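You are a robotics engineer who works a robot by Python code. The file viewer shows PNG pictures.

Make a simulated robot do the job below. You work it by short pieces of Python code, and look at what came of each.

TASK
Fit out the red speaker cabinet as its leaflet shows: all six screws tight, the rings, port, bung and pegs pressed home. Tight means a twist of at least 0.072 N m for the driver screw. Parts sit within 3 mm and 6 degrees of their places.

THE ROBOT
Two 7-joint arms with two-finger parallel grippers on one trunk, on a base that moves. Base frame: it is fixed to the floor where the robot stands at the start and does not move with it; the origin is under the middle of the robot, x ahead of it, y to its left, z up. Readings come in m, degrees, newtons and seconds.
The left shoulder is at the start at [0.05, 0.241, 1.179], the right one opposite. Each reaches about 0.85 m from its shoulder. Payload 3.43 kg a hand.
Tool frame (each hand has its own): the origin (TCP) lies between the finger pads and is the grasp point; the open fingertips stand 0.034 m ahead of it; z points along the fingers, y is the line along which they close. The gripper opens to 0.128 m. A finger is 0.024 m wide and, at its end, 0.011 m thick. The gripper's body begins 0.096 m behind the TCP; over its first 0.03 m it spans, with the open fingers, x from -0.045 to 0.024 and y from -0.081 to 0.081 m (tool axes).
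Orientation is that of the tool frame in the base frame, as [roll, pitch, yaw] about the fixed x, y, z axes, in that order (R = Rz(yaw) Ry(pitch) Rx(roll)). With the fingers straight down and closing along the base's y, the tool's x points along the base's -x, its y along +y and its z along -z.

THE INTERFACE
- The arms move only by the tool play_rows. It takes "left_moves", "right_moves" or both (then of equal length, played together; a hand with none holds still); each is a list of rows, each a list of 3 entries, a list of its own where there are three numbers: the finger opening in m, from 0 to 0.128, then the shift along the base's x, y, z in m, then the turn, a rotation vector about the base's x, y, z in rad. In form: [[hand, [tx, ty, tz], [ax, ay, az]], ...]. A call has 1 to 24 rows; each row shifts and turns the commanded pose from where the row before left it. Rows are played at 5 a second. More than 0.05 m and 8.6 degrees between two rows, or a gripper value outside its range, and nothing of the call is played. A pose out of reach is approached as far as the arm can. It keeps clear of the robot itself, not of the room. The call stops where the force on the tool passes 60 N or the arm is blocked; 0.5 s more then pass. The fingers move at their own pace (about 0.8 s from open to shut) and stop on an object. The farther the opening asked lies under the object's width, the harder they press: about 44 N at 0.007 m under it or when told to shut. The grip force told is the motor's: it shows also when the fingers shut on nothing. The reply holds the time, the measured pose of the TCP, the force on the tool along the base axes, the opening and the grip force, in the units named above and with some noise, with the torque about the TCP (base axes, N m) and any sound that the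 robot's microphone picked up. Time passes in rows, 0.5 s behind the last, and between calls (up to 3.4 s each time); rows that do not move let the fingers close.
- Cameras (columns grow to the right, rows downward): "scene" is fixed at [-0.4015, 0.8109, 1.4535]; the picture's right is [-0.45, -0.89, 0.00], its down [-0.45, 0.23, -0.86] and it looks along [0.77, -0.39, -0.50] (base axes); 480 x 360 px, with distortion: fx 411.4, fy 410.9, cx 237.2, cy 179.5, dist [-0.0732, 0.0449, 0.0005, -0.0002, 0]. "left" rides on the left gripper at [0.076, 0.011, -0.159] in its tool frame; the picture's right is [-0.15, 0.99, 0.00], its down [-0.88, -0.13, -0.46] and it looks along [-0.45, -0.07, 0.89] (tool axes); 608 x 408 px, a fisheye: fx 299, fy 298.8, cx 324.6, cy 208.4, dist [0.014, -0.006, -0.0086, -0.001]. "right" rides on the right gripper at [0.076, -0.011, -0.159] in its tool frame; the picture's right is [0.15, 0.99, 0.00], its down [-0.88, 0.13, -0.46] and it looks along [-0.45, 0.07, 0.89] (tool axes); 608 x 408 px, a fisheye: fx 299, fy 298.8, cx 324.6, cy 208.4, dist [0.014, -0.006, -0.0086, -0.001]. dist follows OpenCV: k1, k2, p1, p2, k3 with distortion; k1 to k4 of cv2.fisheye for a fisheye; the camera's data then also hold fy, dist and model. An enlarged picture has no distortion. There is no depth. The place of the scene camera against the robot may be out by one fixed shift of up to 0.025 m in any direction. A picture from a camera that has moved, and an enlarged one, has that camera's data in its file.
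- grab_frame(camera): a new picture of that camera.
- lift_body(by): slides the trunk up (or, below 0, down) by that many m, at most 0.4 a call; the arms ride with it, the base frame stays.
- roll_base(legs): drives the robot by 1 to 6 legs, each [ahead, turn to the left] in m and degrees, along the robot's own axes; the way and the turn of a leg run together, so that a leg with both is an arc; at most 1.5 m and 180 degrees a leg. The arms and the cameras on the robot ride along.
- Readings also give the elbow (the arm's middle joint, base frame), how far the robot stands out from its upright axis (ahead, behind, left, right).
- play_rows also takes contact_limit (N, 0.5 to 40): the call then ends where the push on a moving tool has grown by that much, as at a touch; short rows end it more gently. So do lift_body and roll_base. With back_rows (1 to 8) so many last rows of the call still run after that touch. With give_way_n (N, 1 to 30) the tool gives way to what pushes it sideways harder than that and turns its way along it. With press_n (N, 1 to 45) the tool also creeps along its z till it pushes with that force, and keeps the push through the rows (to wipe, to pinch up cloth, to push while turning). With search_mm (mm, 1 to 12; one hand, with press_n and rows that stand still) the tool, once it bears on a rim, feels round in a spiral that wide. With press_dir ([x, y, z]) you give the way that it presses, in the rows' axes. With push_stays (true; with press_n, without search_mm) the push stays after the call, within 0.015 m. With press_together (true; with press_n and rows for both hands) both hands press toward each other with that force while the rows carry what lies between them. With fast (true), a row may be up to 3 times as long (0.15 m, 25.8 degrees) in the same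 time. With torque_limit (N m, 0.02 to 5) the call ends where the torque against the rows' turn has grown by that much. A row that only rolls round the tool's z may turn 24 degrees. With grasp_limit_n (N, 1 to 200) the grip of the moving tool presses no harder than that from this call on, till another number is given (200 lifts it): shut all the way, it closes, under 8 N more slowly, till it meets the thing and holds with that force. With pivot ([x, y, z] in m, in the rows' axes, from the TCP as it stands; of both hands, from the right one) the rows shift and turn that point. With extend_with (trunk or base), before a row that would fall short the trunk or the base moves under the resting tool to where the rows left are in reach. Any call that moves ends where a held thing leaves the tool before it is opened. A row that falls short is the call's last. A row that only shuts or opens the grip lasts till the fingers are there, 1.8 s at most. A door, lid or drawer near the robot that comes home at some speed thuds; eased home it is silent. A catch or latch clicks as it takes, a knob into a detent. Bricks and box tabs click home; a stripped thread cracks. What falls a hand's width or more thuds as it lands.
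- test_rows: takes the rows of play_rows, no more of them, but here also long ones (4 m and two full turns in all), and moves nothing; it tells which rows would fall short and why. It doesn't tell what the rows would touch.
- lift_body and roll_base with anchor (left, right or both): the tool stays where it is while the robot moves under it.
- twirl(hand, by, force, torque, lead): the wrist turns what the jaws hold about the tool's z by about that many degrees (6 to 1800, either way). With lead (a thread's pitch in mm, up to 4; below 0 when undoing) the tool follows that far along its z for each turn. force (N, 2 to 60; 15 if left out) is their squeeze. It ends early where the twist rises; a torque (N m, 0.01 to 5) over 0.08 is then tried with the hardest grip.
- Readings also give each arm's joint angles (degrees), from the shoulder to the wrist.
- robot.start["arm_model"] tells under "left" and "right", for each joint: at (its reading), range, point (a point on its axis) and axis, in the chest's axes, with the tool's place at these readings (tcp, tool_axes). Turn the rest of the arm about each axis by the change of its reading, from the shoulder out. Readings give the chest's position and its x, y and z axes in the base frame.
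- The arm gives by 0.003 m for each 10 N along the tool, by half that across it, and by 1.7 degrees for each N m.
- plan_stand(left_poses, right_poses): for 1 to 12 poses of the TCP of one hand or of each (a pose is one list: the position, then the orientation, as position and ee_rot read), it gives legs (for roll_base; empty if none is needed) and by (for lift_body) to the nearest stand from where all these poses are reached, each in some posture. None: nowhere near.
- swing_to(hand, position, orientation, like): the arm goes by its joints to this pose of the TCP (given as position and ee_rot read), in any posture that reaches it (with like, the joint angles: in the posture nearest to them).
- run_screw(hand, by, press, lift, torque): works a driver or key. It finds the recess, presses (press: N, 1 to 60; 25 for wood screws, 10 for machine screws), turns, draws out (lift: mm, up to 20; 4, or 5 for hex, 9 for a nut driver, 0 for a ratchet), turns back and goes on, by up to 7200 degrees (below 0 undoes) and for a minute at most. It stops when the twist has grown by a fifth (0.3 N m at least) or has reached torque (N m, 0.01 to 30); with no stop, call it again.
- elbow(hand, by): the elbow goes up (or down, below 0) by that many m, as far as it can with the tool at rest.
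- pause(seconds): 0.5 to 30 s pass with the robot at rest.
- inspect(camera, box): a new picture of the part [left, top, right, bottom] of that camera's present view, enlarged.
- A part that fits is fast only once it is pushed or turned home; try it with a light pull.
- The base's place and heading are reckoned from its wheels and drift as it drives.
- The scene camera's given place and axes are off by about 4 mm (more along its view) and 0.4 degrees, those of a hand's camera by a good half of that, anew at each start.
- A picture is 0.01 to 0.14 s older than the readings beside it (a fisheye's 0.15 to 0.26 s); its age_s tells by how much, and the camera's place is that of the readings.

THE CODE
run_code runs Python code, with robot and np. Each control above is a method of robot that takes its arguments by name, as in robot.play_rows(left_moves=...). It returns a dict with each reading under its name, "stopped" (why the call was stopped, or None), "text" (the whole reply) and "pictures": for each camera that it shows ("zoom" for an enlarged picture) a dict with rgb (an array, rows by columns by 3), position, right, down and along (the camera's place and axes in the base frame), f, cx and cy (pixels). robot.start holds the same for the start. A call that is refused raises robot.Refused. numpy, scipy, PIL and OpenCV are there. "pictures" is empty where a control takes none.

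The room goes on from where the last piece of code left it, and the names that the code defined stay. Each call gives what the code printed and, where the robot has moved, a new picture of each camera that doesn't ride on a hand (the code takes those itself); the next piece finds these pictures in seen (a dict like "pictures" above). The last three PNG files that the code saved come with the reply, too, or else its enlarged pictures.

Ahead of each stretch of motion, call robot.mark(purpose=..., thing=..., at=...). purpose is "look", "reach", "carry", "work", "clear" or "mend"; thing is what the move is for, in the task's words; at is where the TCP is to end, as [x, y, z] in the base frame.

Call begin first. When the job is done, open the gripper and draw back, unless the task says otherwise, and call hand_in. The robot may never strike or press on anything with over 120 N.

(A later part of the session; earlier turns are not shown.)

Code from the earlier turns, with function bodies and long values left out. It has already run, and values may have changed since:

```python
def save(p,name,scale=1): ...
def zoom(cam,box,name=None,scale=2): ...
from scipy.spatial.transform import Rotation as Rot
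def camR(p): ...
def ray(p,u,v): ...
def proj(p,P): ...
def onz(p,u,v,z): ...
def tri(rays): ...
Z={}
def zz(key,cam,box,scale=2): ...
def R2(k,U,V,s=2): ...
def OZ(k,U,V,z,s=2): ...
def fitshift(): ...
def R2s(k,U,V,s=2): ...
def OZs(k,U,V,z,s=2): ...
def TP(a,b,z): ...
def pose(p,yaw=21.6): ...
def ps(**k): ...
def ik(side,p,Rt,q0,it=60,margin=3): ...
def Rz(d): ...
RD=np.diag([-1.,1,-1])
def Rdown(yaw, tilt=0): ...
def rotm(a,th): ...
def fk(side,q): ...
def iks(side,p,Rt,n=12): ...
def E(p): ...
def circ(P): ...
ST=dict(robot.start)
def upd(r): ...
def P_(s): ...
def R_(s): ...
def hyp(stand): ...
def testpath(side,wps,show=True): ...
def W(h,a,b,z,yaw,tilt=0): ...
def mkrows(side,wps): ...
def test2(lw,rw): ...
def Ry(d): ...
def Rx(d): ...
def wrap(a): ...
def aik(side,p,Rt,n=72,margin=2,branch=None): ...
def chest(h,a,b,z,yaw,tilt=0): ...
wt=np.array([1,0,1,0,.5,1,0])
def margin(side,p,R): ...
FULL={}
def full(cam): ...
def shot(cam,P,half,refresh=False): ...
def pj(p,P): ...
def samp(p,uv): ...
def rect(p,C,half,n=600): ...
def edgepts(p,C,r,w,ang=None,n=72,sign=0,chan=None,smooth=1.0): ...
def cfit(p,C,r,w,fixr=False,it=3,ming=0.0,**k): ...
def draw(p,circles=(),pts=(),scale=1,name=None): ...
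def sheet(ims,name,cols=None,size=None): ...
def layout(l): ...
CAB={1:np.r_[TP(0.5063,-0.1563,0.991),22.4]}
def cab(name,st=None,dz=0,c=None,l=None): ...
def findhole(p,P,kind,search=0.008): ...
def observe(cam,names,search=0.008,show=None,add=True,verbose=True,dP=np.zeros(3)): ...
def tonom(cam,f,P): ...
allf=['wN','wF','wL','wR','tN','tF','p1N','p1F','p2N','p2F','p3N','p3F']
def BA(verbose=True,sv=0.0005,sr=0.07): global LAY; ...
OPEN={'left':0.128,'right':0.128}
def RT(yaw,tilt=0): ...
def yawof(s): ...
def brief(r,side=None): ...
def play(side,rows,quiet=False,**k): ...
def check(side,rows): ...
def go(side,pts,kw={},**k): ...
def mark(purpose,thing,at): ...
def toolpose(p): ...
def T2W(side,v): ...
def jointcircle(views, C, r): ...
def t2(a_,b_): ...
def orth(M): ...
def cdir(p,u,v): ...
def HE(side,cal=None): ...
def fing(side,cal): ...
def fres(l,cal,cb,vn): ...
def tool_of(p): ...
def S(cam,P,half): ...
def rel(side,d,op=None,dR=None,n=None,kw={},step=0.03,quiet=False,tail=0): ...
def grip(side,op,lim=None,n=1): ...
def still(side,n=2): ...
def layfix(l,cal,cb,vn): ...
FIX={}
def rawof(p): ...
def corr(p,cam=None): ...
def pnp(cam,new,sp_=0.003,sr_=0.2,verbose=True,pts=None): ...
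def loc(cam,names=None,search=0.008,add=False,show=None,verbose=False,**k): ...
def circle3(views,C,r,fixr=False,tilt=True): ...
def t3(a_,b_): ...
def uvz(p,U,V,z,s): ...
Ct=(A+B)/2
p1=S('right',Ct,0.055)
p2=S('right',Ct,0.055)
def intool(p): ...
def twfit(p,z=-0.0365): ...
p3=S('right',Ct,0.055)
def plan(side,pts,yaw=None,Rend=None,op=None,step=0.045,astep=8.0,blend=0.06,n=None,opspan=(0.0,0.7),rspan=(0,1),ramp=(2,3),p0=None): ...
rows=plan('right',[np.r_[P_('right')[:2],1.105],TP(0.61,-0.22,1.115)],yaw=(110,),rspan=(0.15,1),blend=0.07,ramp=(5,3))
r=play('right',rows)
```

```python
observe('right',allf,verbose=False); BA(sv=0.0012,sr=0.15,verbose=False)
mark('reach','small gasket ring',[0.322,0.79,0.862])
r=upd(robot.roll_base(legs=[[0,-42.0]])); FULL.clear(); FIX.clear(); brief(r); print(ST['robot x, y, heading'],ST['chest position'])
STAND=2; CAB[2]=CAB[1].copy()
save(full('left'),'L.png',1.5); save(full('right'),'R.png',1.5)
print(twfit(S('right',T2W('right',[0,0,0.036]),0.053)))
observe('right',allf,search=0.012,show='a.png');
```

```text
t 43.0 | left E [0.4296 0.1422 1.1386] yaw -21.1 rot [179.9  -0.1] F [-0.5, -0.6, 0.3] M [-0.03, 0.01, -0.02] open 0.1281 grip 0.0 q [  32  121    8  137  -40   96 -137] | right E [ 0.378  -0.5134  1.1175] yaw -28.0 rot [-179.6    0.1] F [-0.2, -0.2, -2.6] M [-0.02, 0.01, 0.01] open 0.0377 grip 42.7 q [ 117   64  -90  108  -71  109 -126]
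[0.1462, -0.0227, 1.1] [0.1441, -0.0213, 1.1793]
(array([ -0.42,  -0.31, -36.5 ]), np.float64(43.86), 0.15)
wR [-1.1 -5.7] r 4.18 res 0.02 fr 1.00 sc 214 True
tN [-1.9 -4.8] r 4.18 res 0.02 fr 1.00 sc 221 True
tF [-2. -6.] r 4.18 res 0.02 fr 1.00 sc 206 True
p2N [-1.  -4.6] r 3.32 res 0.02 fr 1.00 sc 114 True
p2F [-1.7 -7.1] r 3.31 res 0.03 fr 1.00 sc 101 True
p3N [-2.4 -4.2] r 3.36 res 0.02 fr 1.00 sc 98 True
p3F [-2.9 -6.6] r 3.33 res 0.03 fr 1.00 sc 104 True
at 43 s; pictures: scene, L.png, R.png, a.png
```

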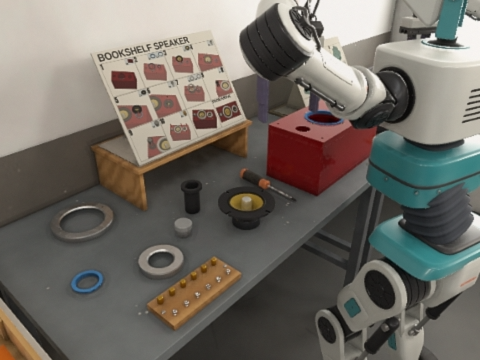

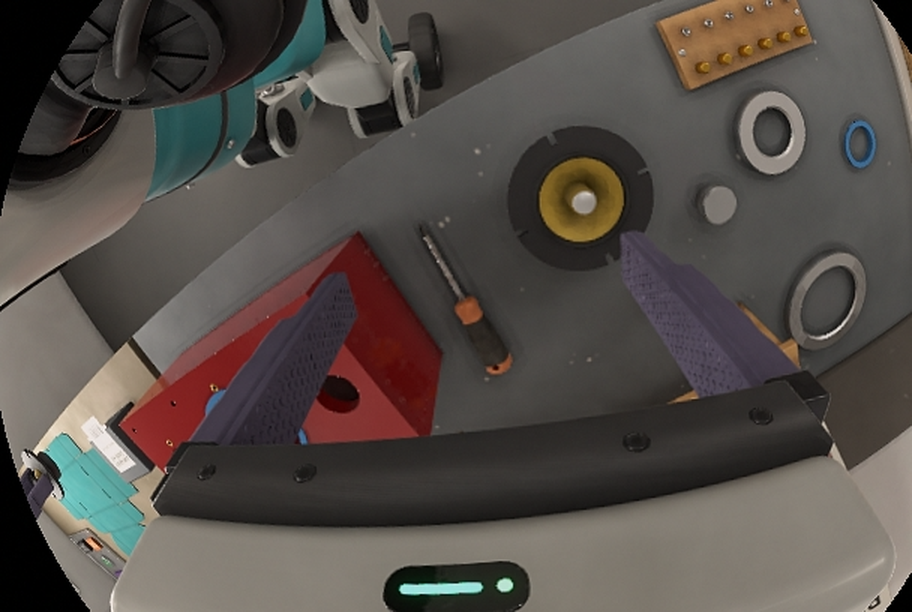

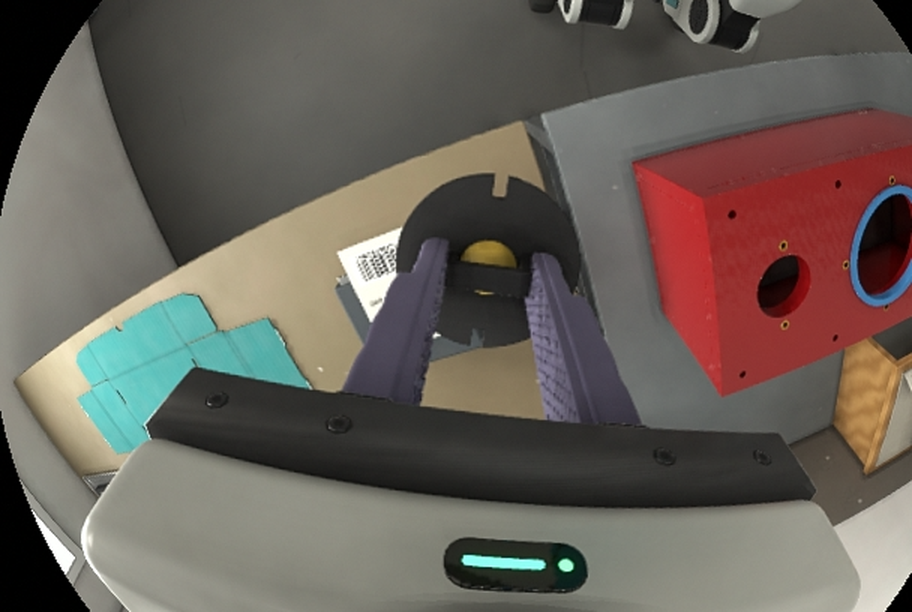

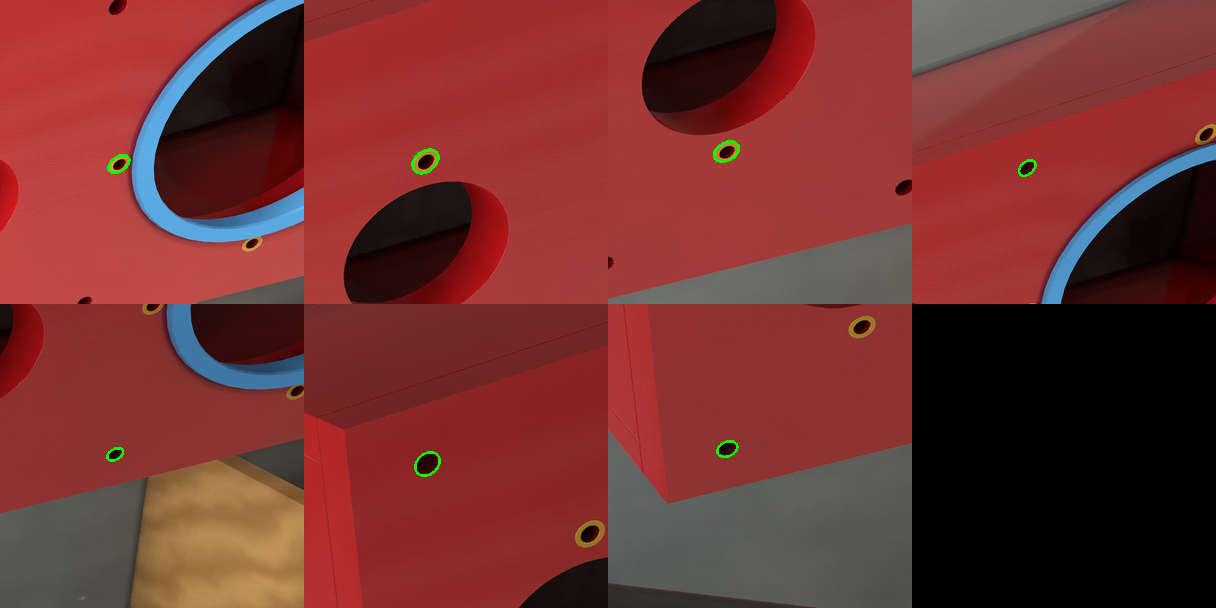

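```python
observe('left',['wN','tN','p2N','p3N','p1F'],search=0.012); BA(sv=0.0012,sr=0.15)
TH=np.radians(CAB[2][3]); e1=np.array([np.cos(TH),np.sin(TH),0]); e2=np.array([-np.sin(TH),np.cos(TH),0]); YAW0=CAB[2][3]
g=np.array([0.322,0.789,0.831]); p=S('left',g,0.05); Gs,rs,res,fr,Qg=cfit(p,g,0.0325,0.008,chan=[-1,0,1],sign=-1); Z['gs0']=(p,Qg); print('sgasket',Gs,E(Gs),rs,res,fr)
w=np.array([0.372,0.384,0.883]); p2=S('left',w,0.085); Z['w1']=p2
sheet([draw(p,[(Gs,rs)]),draw(p2)],'a.png')
def tochest(p,R):
    A=np.array(ST['chest axes']).T; return A.T@(p-np.array(ST['chest position'])),orth(A).T@R
def toworld(p,R=None):
    A=orth(np.array(ST['chest axes']).T); return (A@p.T).T+np.array(ST['chest position'])
def post(side,p,R,ref=None):
    o=aik(side,*tochest(p,R),n=120,branch=1)
    if not o: return None
    ref=np.array([92,40,-90,90,-88,90,0]) if ref is None else ref
    return min(o,key=lambda x:(((x[0]-ref)*wt)**2).sum())[0]
def jpath(side,q1,q0=None):
    q0=np.array(ST[side+'_joint angles']) if q0 is None else q0
    for t in np.linspace(0,1,9):
        P,Rm,pts,ax=fk(side,q0+(q1-q0)*t); print('%.2f'%t,np.round(E(toworld(P)),3),'tilt %.0f'%np.degrees(np.arccos(-Rm[2,2])),'elbow',np.round(E(toworld(pts[3])),2))
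for yw in [60,90,120]:
    print(yw,np.round(post('left',Gs+[0,0,0.12],RT(yw))),np.round(post('left',Gs+[0,0,0.03],RT(yw))),np.round(post('left',cab('T',dz=0.06),RT(yw-70))))
q1=post('left',Gs+[0,0,0.11],RT(90)); jpath('left',q1)
```

```text
wN [-0.9 -4.1] r 4.17 res 0.03 fr 1.00 sc 197 True
tN [-2.3 -5.3] r 4.13 res 0.03 fr 1.00 sc 234 True
p2N [-1.8 -4.2] r 3.36 res 0.03 fr 1.00 sc 111 True
p3N [-3.1 -4.9] r 3.34 res 0.03 fr 1.00 sc 102 True
p1F [0.1 0.8] r 3.62 res 0.23 fr 0.59 sc 31 False
rms obs 0.3 max 0.9 lay [  64.01   37.   -134.     73.99  134.    -72.   -178.    116.  ]
left [ 0.72 -1.38  1.5   2.23  2.19  3.4 ] sd [0.47 0.48 0.95 2.11 1.95 1.57]
right [ 0.04  0.38 -0.15  0.71 -3.76  2.39] sd [0.34 0.32 0.93 1.25 1.33 1.41]
cab [ 0.5297  0.0371  0.9887 21.7468] sd [1.1  1.   0.12 0.94]
view noise [[ 0.5   0.08 -0.    0.78 -0.44  3.82]
 [ 3.96 -0.79 -0.46 -0.69  0.97 -8.95]
 [-0.58  0.02 -0.29  2.65 -0.75  1.76]
 [ 0.58 -0.02 -0.1   0.88  0.35 -0.  ]]
sgasket [0.3182 0.7923 0.831 ] [0.5891 0.618  0.831 ] 0.0319998273656346 0.10329480172253588 0.6666666666666666
60 [  92.   96.  -89.   41.  -92.   92. -155.] [  68.   92.  -97.   37.  -65.   74. -158.] [102.  -2. -85.  75. -80.  97. -92.]
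90 [  92.   96.  -89.   41.  -92.   92. -125.] [  68.   92.  -97.   37.  -65.   74. -128.] [102.  -2. -85.  75. -80.  97. -62.]
120 [ 92.  96. -89.  41. -92.  92. -95.] [ 68.  92. -97.  37. -65.  74. -98.] [102.  -2. -85.  75. -80.  97. -32.]
0.00 [0.427 0.147 1.139] tilt 0 elbow [0.28 0.41 1.33]
0.12 [0.493 0.168 1.165] tilt 11 elbow [0.28 0.42 1.3 ]
0.25 [0.554 0.216 1.175] tilt 19 elbow [0.28 0.43 1.28]
0.38 [0.605 0.281 1.163] tilt 23 elbow [0.29 0.43 1.26]
0.50 [0.64  0.353 1.13 ] tilt 24 elbow [0.3  0.44 1.23]
0.62 [0.656 0.426 1.082] tilt 22 elbow [0.31 0.44 1.21]
0.75 [0.652 0.495 1.027] tilt 17 elbow [0.32 0.44 1.2 ]
0.88 [0.629 0.559 0.976] tilt 9 elbow [0.34 0.44 1.19]
1.00 [0.589 0.618 0.941] tilt 0 elbow [0.35 0.43 1.18]
at 43 s; pictures: a.png
```

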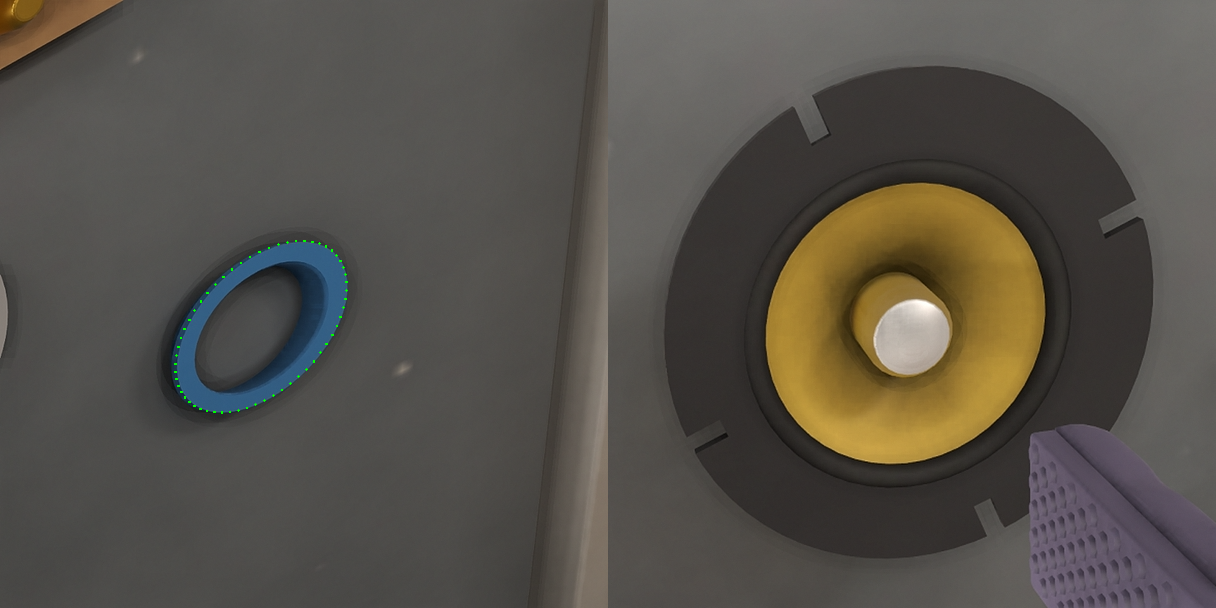

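```python
def eul(R): return [float(x) for x in Rot.from_matrix(R).as_euler('xyz',degrees=True)]
def swing(side,p,R,q):
    r=upd(robot.swing_to(hand=side,position=[float(x) for x in p],orientation=eul(R),like=[float(x) for x in q])); FULL.clear(); brief(r,side); return r
H=Gs+[0,0,0.09]; q1=post('left',H,RT(85)); print(q1)
mark('reach','small gasket ring',Gs+[0,0,0.03])
swing('left',H,RT(85),q1)
save(full('left'),'L.png',1.5)
p=S('left',Gs,0.05); G1,rs,res,fr,Qg=cfit(p,Gs,0.0325,0.005,chan=[-1,0,1],sign=-1); print(G1,rs,res,fr); Z['gs1']=(p,Qg)
draw(p,[(G1,rs)],scale=1.5,name='a.png');
```

```text
[  86.125    95.7471  -93.5918   40.4257  -84.0631   85.4589 -130.0536]
t 46.3 | left E [0.5895 0.6188 0.9213] yaw 85.2 rot [-179.9   -0.2] F [0.0, -0.8, 0.7] M [0.01, 0.03, -0.01] open 0.1281 grip 0.2 q [  70   96  -82   40  -80   84 -130]
[0.3146 0.7951 0.831 ] 0.031564172578201564 0.06588020710503184 1.0
at 46 s; pictures: scene, L.png, a.png
```

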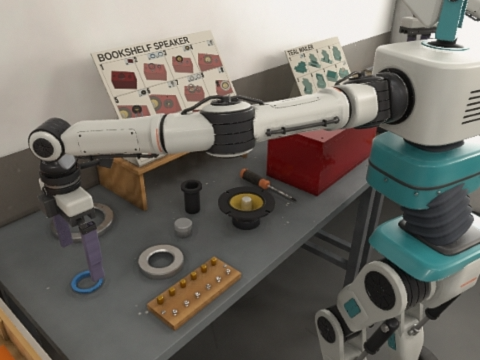

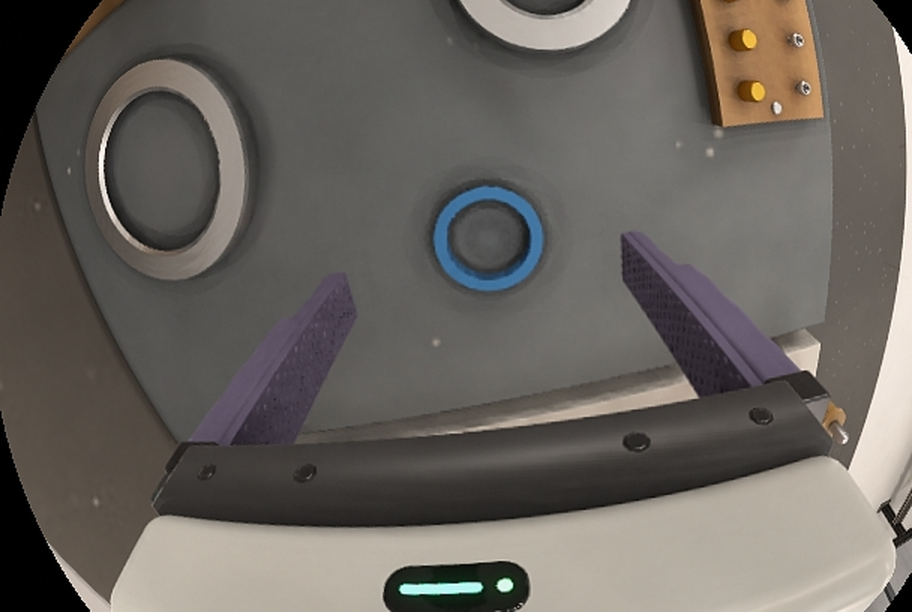

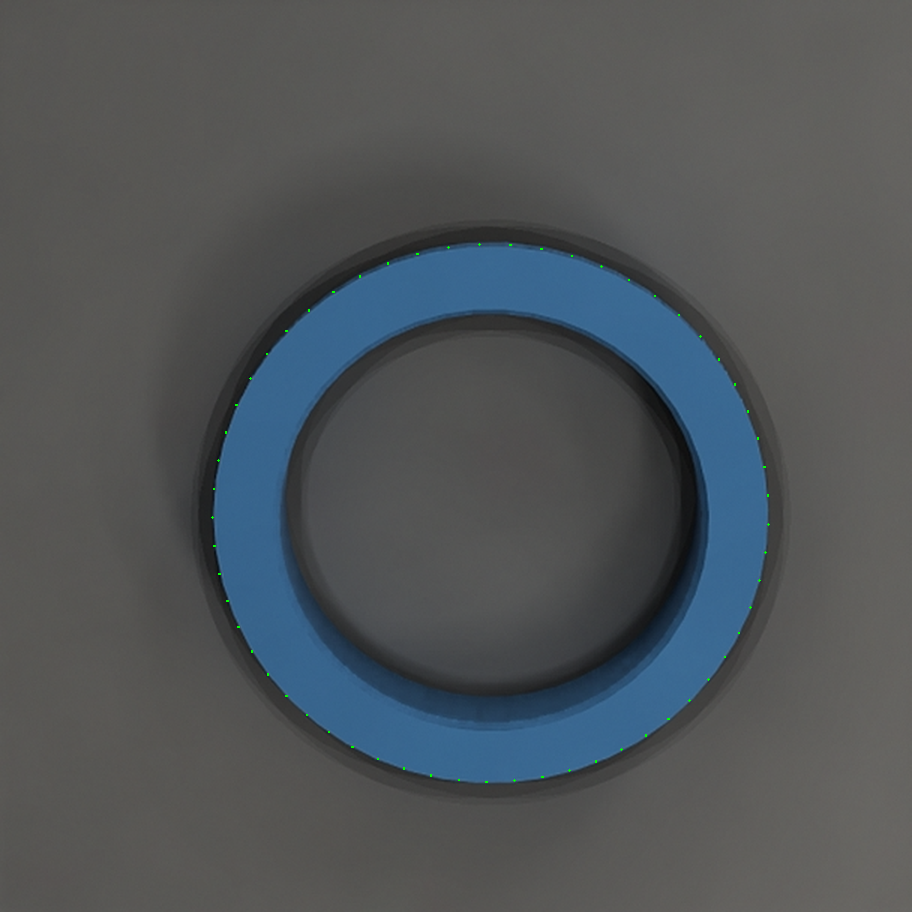

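```python
p0,Q0=Z['gs0']; Q0=edgepts(p0,Gs,0.032,0.002,ang=np.arange(20,190,3.),chan=[-1,0,1],sign=-1)[0]
print(jointcircle([(p0,Q0),(p,Qg)],G1,0.032))
print('spot',tri([ray(p0,403,369),ray(corr(FULL['left'],'left'),436/1.5-.2,343/1.5-.2)]))
FIX.pop('scene',None); print(loc('scene',names=['wN','wF','wL','wR','p1N','p1F'],search=0.008,sp_=0.02,sr_=0.5,verbose=True))
sp=S('scene',G1+[0,0,0.03],0.075); tp,tR=tool_of(p)
draw(sp,[(G1,rs)],pts=[tp+tR@np.array([sx*0.012,sy*0.0644,0.034]) for sx in(1,-1) for sy in (1,-1)],scale=2.5,name='a.png');
```

```text
(array([0.3145, 0.7957, 0.8287, 0.0319]), np.float64(0.15617422378957913))
spot (array([0.341 , 0.8731, 0.8205]), [2.4, 2.4])
wN [-5.   2.2] r 4.93 res 0.28 fr 0.59 sc 1 False
wF [ 4.8 -3.9] r 4.33 res 0.27 fr 0.59 sc 1 False
wL [4.8 1.6] r 6.58 res 0.12 fr 0.82 sc 11 False
wR [ 3.5 -2.4] r 4.57 res 0.25 fr 0.61 sc 1 False
p1N [0.3 3.9] r 3.26 res 0.04 fr 1.00 sc 107 True
p1F [ 0.4 -1.3] r 2.64 res 0.25 fr 0.58 sc 1 False
scene pnp n 1 dt [-0.7 -1.6  1. ] dr [-0.02 -0.   -0.02] max res 0.0
['p1N']
at 46 s; pictures: a.png
```

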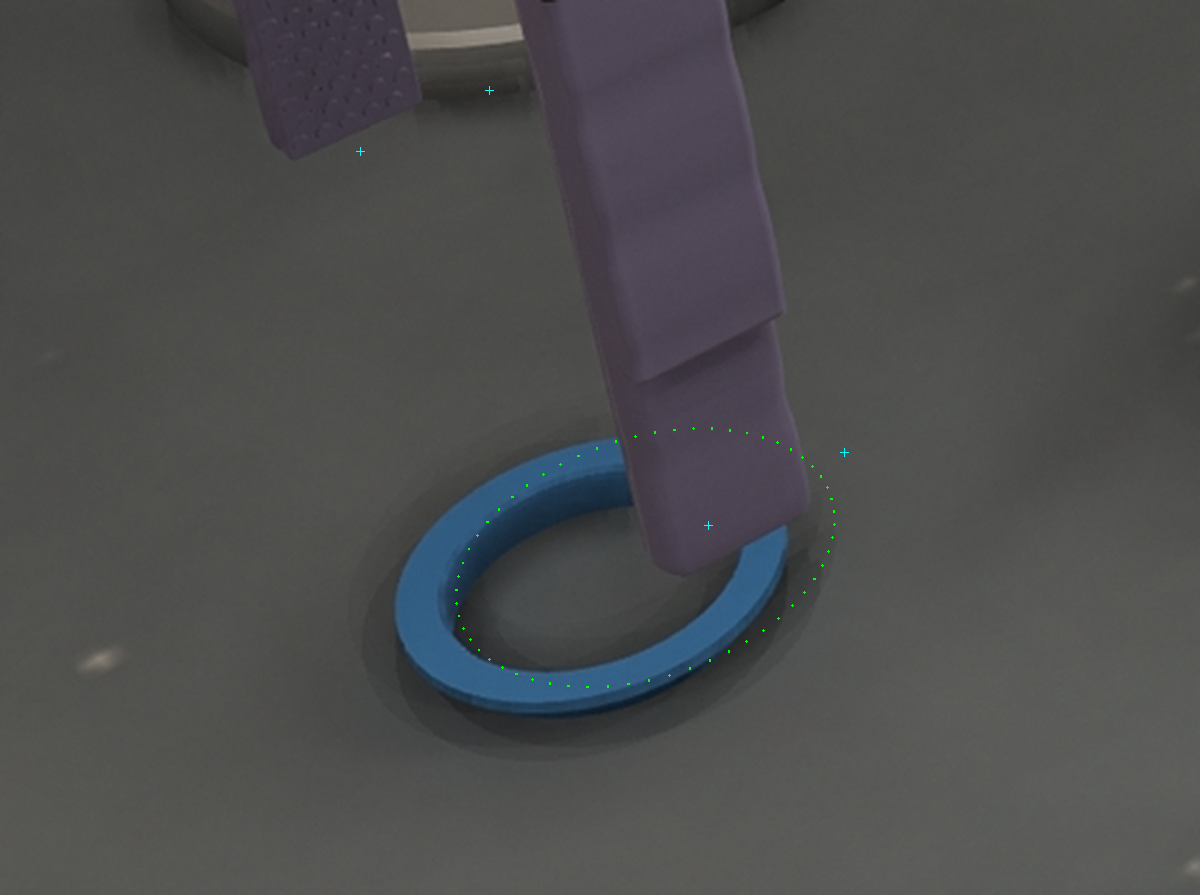

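```python
SCN=[(tp+tR@np.array([-0.012,-0.0644,0.034]),cdir(sp,293/2.5-.3,160/2.5-.3)),(tp+tR@np.array([0.012,-0.0644,0.034]),cdir(sp,421/2.5-.3,100/2.5-.3))]
G1=np.array([0.3145,0.7957,0.8287]); d=np.r_[(G1-tp)[:2],0.8582-tp[2]]; print(d,tp,P_('left'))
rel('left',d,op=0.08,tail=2)
p=S('left',G1,0.05); tp,tR=tool_of(p); G2,r2,res,fr,Qg=cfit(p,G1,0.032,0.003,chan=[-1,0,1],sign=-1)
def rescale(p,C,r,rtrue): return p['position']+(C-p['position'])*rtrue/r
G2=rescale(p,G2,r2,0.0319); print('in tool',tR.T@(G2-tp),r2)
sheet([draw(p),draw(S('scene',G1,0.05),scale=1.6)],'a.png')
```

```text
[-0.0027  0.0019 -0.063 ] [0.3172 0.7938 0.9212] [0.3183 0.7932 0.9213]
t 47.6 | left E [0.5878 0.6204 0.8574] yaw 85.2 rot [-179.9   -0.2] F [0.5, -0.8, -0.9] M [0.01, 0.02, -0.01] open 0.0798 grip 0.1 q [  63   92  -94   35  -64   74 -134] | left_mean force: [-0.07, -0.02, 0.1] | right_mean force: [-0.41, -0.16, -2.71] | left joints allow a turn about the tool's z of: [30.0, -300.0]
in tool [0.0017 0.0046 0.0255] 0.03249343171090918
at 48 s; pictures: scene, a.png
```

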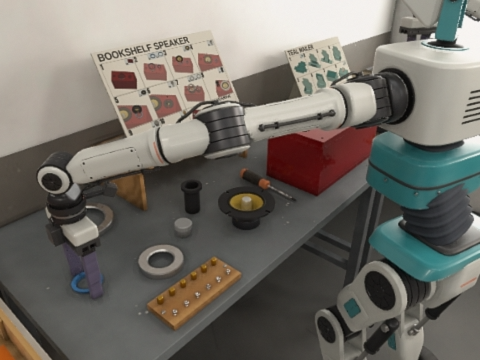

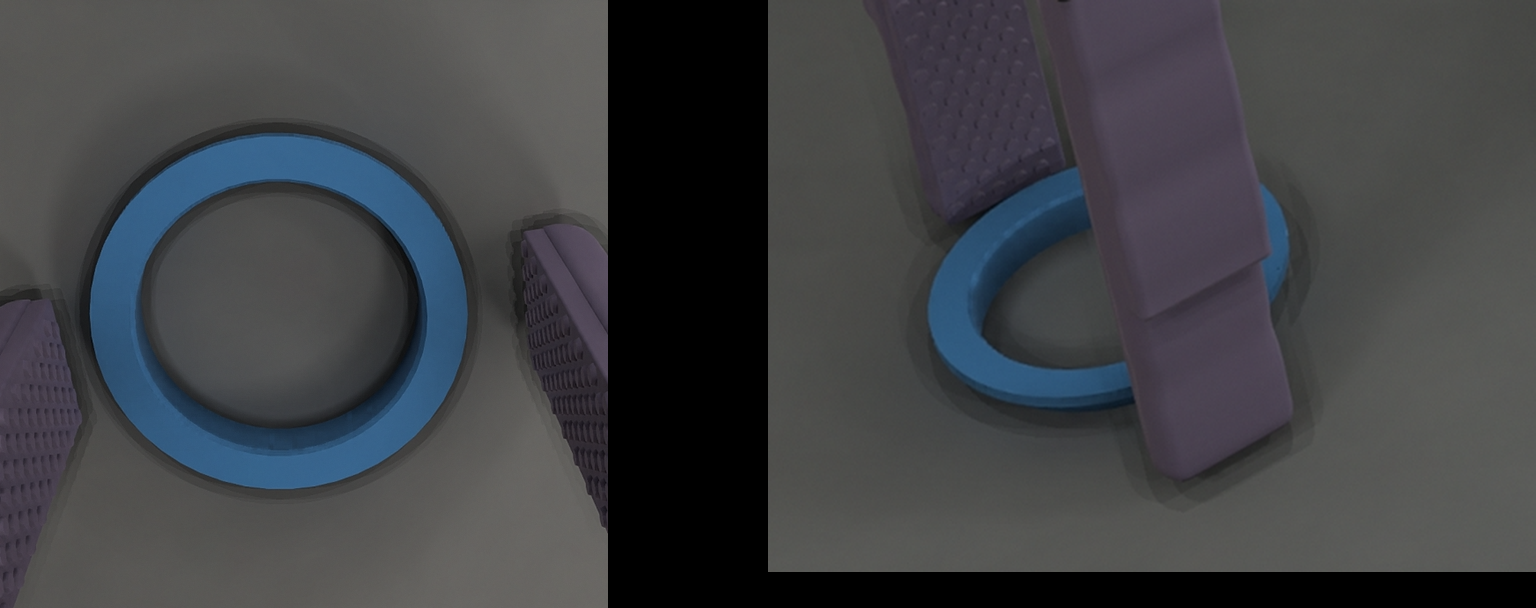

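```python
q=intool(p); C,r2,res,fr,Qg=cfit(q,np.array([0,-0.001,-0.03]),0.032,0.006,chan=[-1,0,1],sign=-1,it=4); C=rescale(q,C,r2,0.0319); print(C,r2,res,fr)
print(tp,P_('left'),Rot.from_matrix(tR).as_euler('xyz',degrees=True),ST['left_ee_rot'],G1)
q1_=intool(Z['gs1'][0]); C1,r1,res,fr,_=cfit(q1_,np.array([0.002,0.003,-0.0925]),0.032,0.006,chan=[-1,0,1],sign=-1,it=4); print(rescale(q1_,C1,r1,0.0319),r1,res,fr)
```

```text
[-0.0029 -0.002  -0.0291] 0.03205683607932233 0.06857156955336965 0.9166666666666666
[0.317  0.7963 0.8576] [0.3161 0.794  0.8574] [-179.9951   -0.1488  -73.0663] [-179.9, -0.2, -73.1] [0.3145 0.7957 0.8287]
[ 0.003   0.0021 -0.0928] 0.03186427450029934 0.07296918199868607 1.0
at 48 s; pictures: none, as the robot has not moved
```

```python
def hand2w(side,v): return R_(side)@RD@np.array(v,float)
d=hand2w('left',[C[0],C[1],0]); d[2]=0.0005
play('left',[[0.08,list(map(float,d)),[0,0,0]],[0.05,[0,0,0],[0,0,0]],[0.05,[0,0,0],[0,0,0]]],grasp_limit_n=20)
p=S('left',G1,0.05); q=intool(p); C,r2,res,fr,Qg=cfit(q,np.array([0,0,-0.03]),0.032,0.004,chan=[-1,0,1],sign=-1,it=4); C=rescale(q,C,r2,0.0319); print(C,r2,res,fr); GH=C
Tc=cab('T')
rows=plan('left',[np.r_[P_('left')[:2],0.97],TP(0.56,0.35,1.04),TP(0.56,0.05,1.07),Tc+[0,0,0.08],Tc+[0,0,0.055]],yaw=(-95,),blend=0.1,ramp=(3,3),rspan=(0.05,0.95))
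print(len(rows),check('left',rows))
```

```text
t 49.3 | left E [0.5894 0.6166 0.8593] yaw 85.2 rot [180.   -0.1] F [-0.8, 0.5, -0.9] M [-0.04, 0.02, -0.02] open 0.0632 grip 16.5 q [  64   92  -93   37  -65   74 -133] | left_mean force: [-0.09, -0.08, 0.13] | right_mean force: [0.11, -0.31, -2.86] | left joints allow a turn about the tool's z of: [40.0, -300.0]
[-0.      0.0001 -0.0294] 0.03200828724606204 0.07369299710406618 0.9577464788732394
26 True
at 49 s; pictures: scene, 367_zoom.png
```

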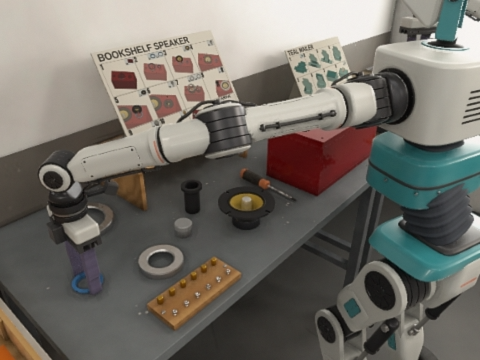

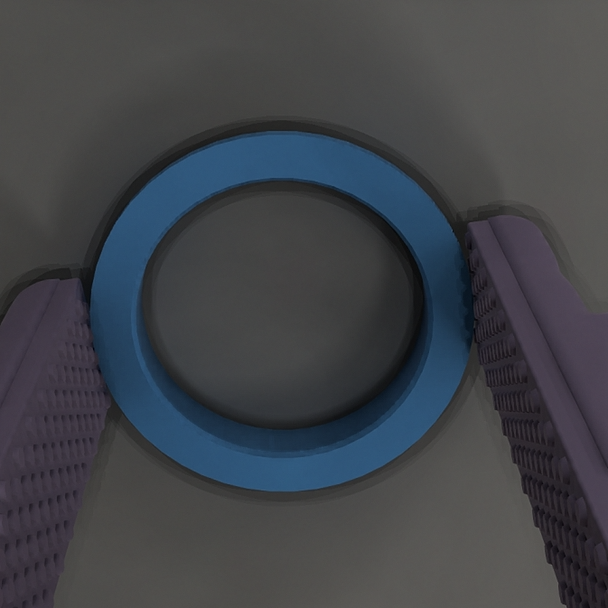

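```python
rows=plan('left',[np.r_[P_('left')[:2],0.96],TP(0.56,0.35,1.03),TP(0.55,0.05,1.07),Tc+[0,0,0.075],Tc+[0,0,0.05]],yaw=(-95,),blend=0.1,ramp=(2,2),rspan=(0.05,0.95),step=0.0497)
print(len(rows))
mark('carry','small gasket ring',Tc+[0,0,0.036])
def settle(side,n=2): return play(side,still(side,n),quiet=True)
if check('left',rows):
    r=play('left',rows)
    if not r['stopped']: settle('left')
save(full('left'),'L.png',1.5)
observe('left',allf,verbose=False); BA(sv=0.0015,sr=0.2)
print(loc('left'))
p=S('left',T2W('left',[0,0,0.03]),0.05); q=intool(p); C,r2,res,fr,Qg=cfit(q,GH,0.032,0.003,chan=[-1,0,1],sign=-1,it=4); C=rescale(q,C,r2,0.0319); print(C,r2,res,fr)
tp,tR=tool_of(p); Gw=tp+tR@RD@C; print('off',E(Gw-cab('T')),Rot.from_matrix(tR).as_euler('xyz',degrees=True))
save(p,'a.png',1.5)
```

```text
23
t 54.5 | left E [ 0.507  -0.2946  1.0367] yaw -10.1 rot [-180.     0.1] F [0.5, -1.1, -0.2] M [0.01, 0.0, 0.02] open 0.0629 grip 20.9 q [100  -1 -85  76 -81  97 -91] | left joints allow a turn about the tool's z of: [80.0, -270.0]
rms obs 0.33 max 1.0 lay [  64.01   37.   -134.     74.    133.99  -72.01 -178.    116.  ]
left [ 0.74 -1.5   1.59  1.69  2.1   3.34] sd [0.46 0.44 0.93 1.96 1.91 1.65]
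right [-0.    0.38 -0.25  0.7  -3.58  2.42] sd [0.4  0.37 0.91 1.52 1.59 1.52]
cab [ 0.5297  0.037   0.9889 21.7123] sd [1.06 0.97 0.12 0.94]
view noise [[ 4.   -0.75 -0.39 -0.89  1.17 -8.97]
 [-0.71 -0.07 -0.36  2.89 -0.86  1.14]
 [ 0.83 -0.07  0.01  0.98  0.53 -0.62]
 [-0.11  0.14 -0.52 -0.06 -0.61  2.09]]
left pnp n 9 dt [-0.1  0.1 -0.5] dr [-0.   -0.03  0.12] max res 2.4
['wN', 'wF', 'wL', 'wR', 'tN', 'p1N', 'p2N', 'p3N', 'p3F']
[-0.0004  0.0001 -0.0289] 0.03197231463736041 0.10405134983971706 0.9545454545454546
off [0.0018 0.0038 0.0195] [-179.9783    0.2216 -168.2446]
at 55 s; pictures: scene, L.png, a.png
```

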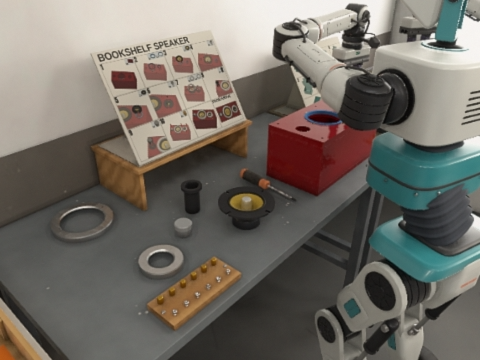

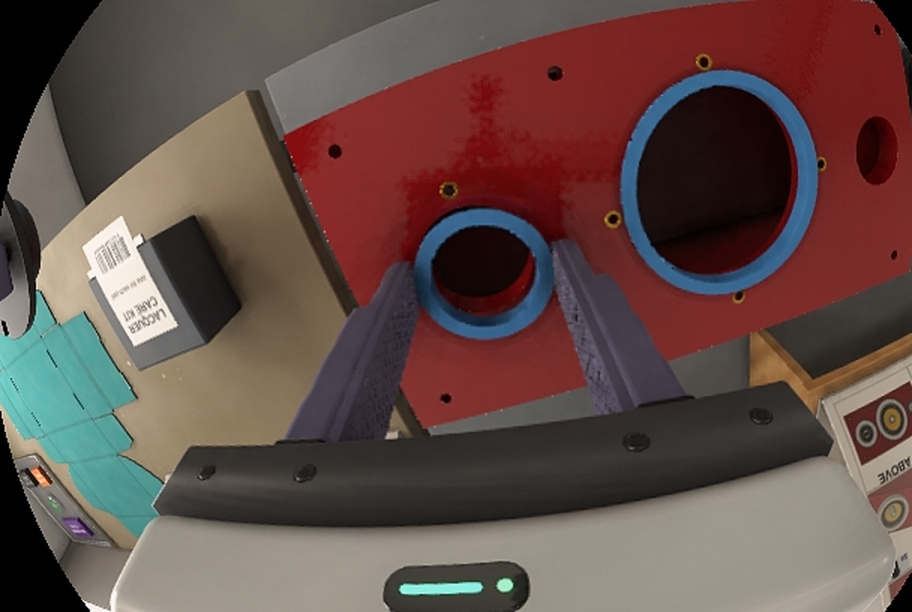

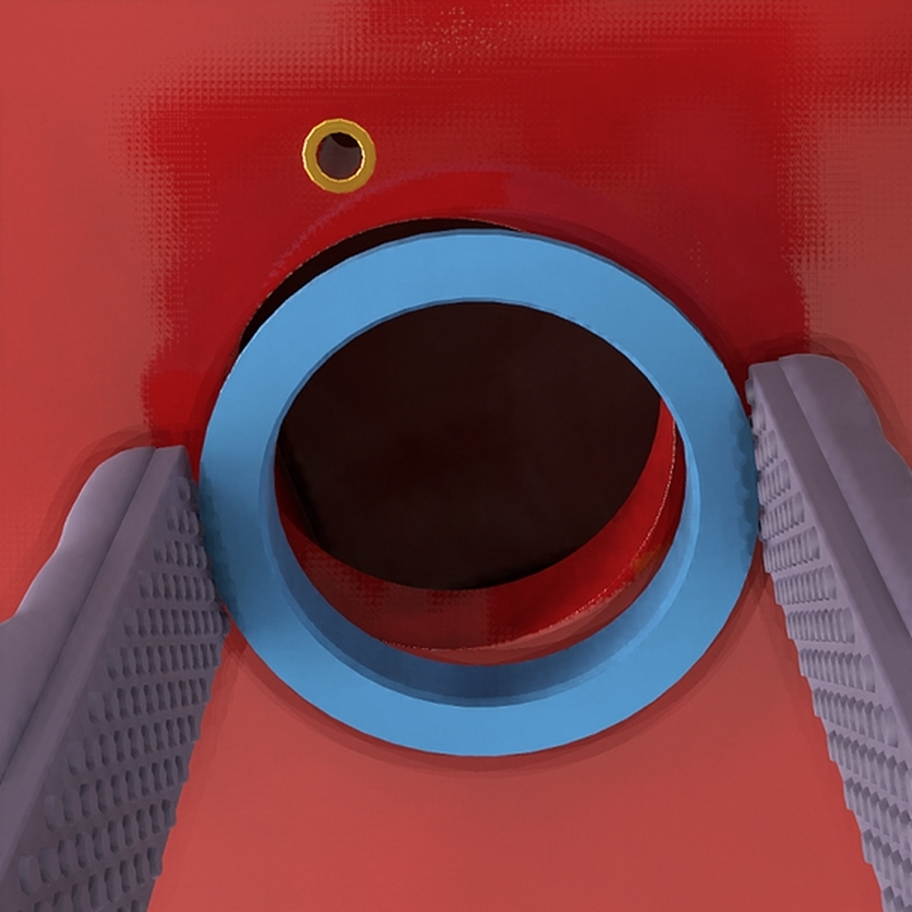

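```python
GH=C; off=Gw-cab('T')
def toolnow(side,names=None,verbose=False):
    new=observe(side,names or allf,add=False,verbose=False); pnp(side,new,verbose=verbose); return tool_of(corr(FULL[side],side))
rel('left',[-off[0],-off[1],-0.007],n=2,tail=2,quiet=True)
tp,tR=toolnow('left'); Gw=tp+tR@RD@GH; off=Gw-cab('T'); print('off',E(off))
loc('right'); pr=S('right',Gw,0.05); draw(pr,[(Gw,0.0319)],scale=1.5,name='a.png')
if np.hypot(*off[:2])<0.0015:
    rows=[[OPEN['left'],[-off[0],-off[1],-0.002],[0,0,0]]]+[[OPEN['left'],[0,0,-0.0025],[0,0,0]]]*4
    play('left',rows,contact_limit=4)
    tp,tR=toolnow('left'); print('tool over face',E(tp-cab('T')))
    loc('right'); draw(S('right',Gw,0.05),scale=1.5,name='b.png')
```

```text
off [-0.0008 -0.0001  0.0127]
right pnp n 7 dt [ 0.6  2.  -0.3] dr [ 0.07 -0.03  0.17] max res 1.0
t 57.4 | left E [ 0.5057 -0.2981  1.0242] yaw -10.0 rot [-180.     0.1] F [-0.7, -0.1, 0.8] M [0.0, -0.02, -0.03] open 0.0629 grip 21.8 q [ 99  -2 -86  76 -82  96 -91] | left joints allow a turn about the tool's z of: [80.0, -270.0] | stopped in row 5 (left hand): the force on the tool changed by as much as was asked; the commanded pose now lies on the row's line, as far along as the tool got | STOPPED: stopped in row 5 (left hand): the force on the tool changed by as much as was asked; the commanded pose now lies on the row's line, as far along as the tool got
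tool over face [-0.0005 -0.0001  0.0351]
right pnp n 7 dt [ 0.5  3.1 -0.4] dr [-0.11  0.14  0.14] max res 1.3
at 57 s; pictures: scene, a.png, b.png
```

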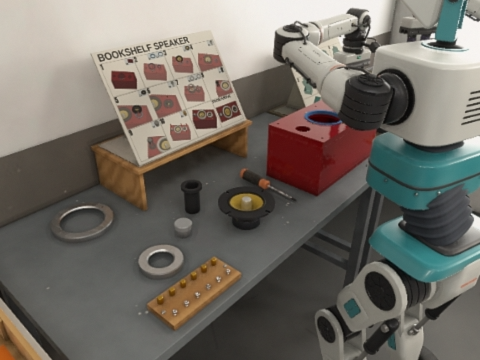

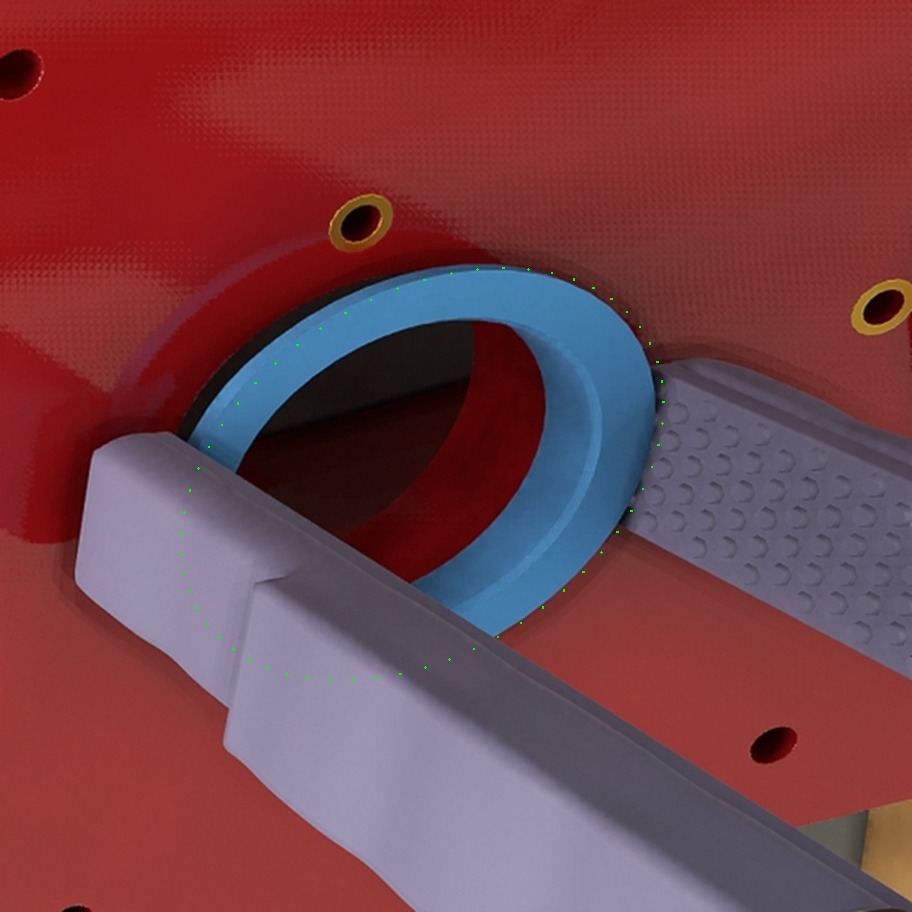

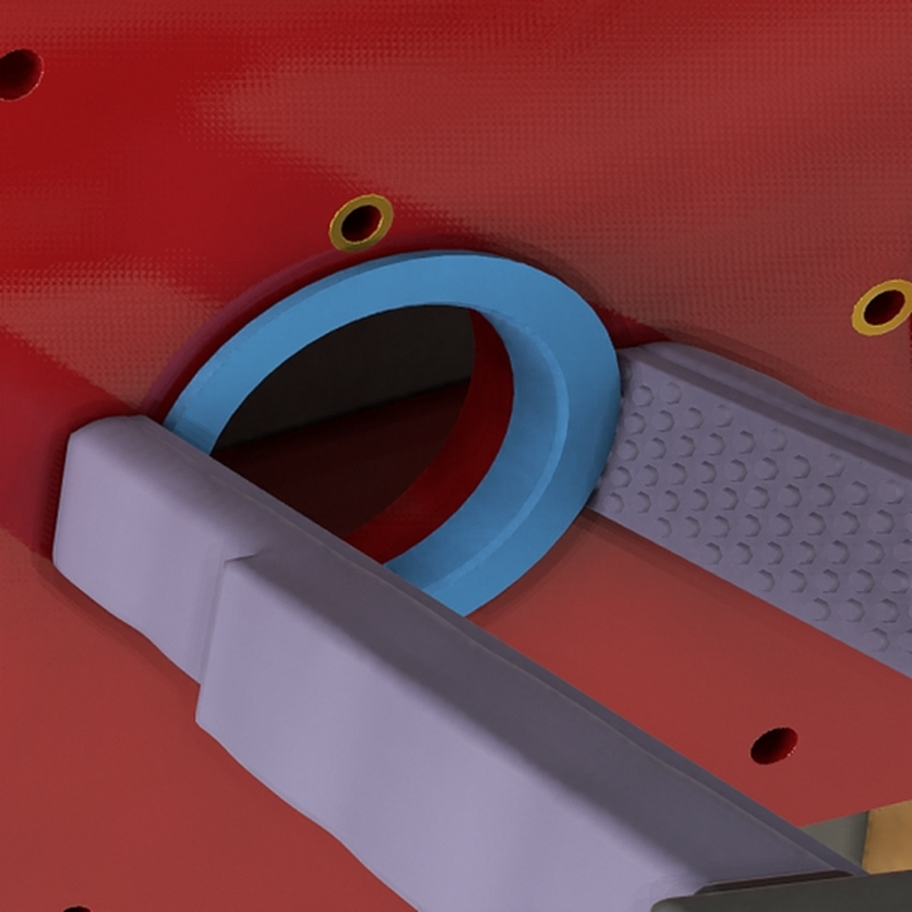

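```python
p=corr(Z['w1'],'left'); zw=0.883
sl=np.array([onz(p,u-608,v,zw) for u,v in [(820,138),(1104,229),(985,502),(724,429)]]); Wo=sl.mean(0); dd=E(sl[2]-sl[0]); print(E(Wo),np.linalg.norm(sl-Wo,axis=1),np.degrees(np.arctan2(dd[1],dd[0])))
def hitcyl(o,d,C,r,far=False):
    a=d[:2]@d[:2]; b=2*(o-C)[:2]@d[:2]; c=((o-C)[:2]**2).sum()-r*r; t=(-b+(1 if far else -1)*np.sqrt(max(0,b*b-4*a*c)))/(2*a); return o+t*d
C0=np.array([0.3677,0.3843,0.885])
print('plug base',hitcyl(*R2('Lw0',440,441),C0,0.013),'plug width',np.linalg.norm(OZ('Lw0',388,497,0.868)-OZ('Lw0',503,465,0.868)))
H=np.r_[Wo[:2],0.955]
rows=[[0.076,[0,0,0],[0,0,0]]]*2
OPEN['left']=0.076
rows+=plan('left',[P_('left')+[0,0,0.05],TP(0.5,0.1,1.075),H+[0,0,0.09],H],yaw=0,op=0.05,opspan=(0.15,1),blend=0.06,ramp=(2,2),step=0.048)
print(len(rows),check('left',rows+[[0.05,[0,0,-0.047],[0,0,0]],[0.05,[0,0,0.2],[0,0,0]]]))
```

```text
[0.486  0.2232 0.883 ] [0.0612 0.0607 0.0608 0.0608] 0.3114287198415104
plug base [0.3547 0.3843 0.8617] plug width 0.026237126930043396
17 True
at 57 s; pictures: scene
```

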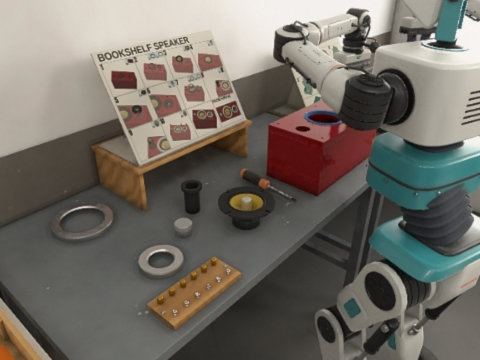

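```python
mark('clear','small gasket ring',P_('left')+[0,0,0.03])
play('left',rows[:2],quiet=True,grasp_limit_n=200)
mark('reach','woofer',np.r_[Wo[:2],0.908])
play('left',rows[2:]+still('left',2))
loc('right'); Gh=cab('T',dz=0.002); pr=S('right',Gh,0.05); C,r_,res,fr,_=cfit(pr,Gh,0.032,0.002,ang=np.arange(30,150,2.),chan=[-1,0,1],sign=-1,fixr=True); print('small gasket',E(C-Gh),r_,res,fr)
draw(pr,[(Gh,0.032)],scale=1.2,name='b.png')
p=S('left',np.r_[Wo[:2],0.883],0.08); Z['w2']=p; save(p,'a.png',2)
save(S('scene',np.r_[Wo[:2],0.89],0.08),'c.png',2)
```

```text
t 62.2 | left E [0.4855 0.2217 0.9557] yaw 0.2 rot [179.9  -0.1] F [0.0, 0.1, 0.9] M [-0.02, 0.0, -0.02] open 0.0762 grip 0.1 q [  92  109  -88  140  -87   94 -128] | left_mean force: [0.12, 0.08, 0.21] | right_mean force: [0.08, -0.23, -2.7] | left joints allow a turn about the tool's z of: [40.0, -300.0]
right pnp n 8 dt [ 0.   2.9 -0.4] dr [-0.08  0.11  0.11] max res 1.0
small gasket [0.0003 0.     0.    ] 0.032 0.017463966670495934 1.0
at 62 s; pictures: scene, b.png, a.png, c.png
```

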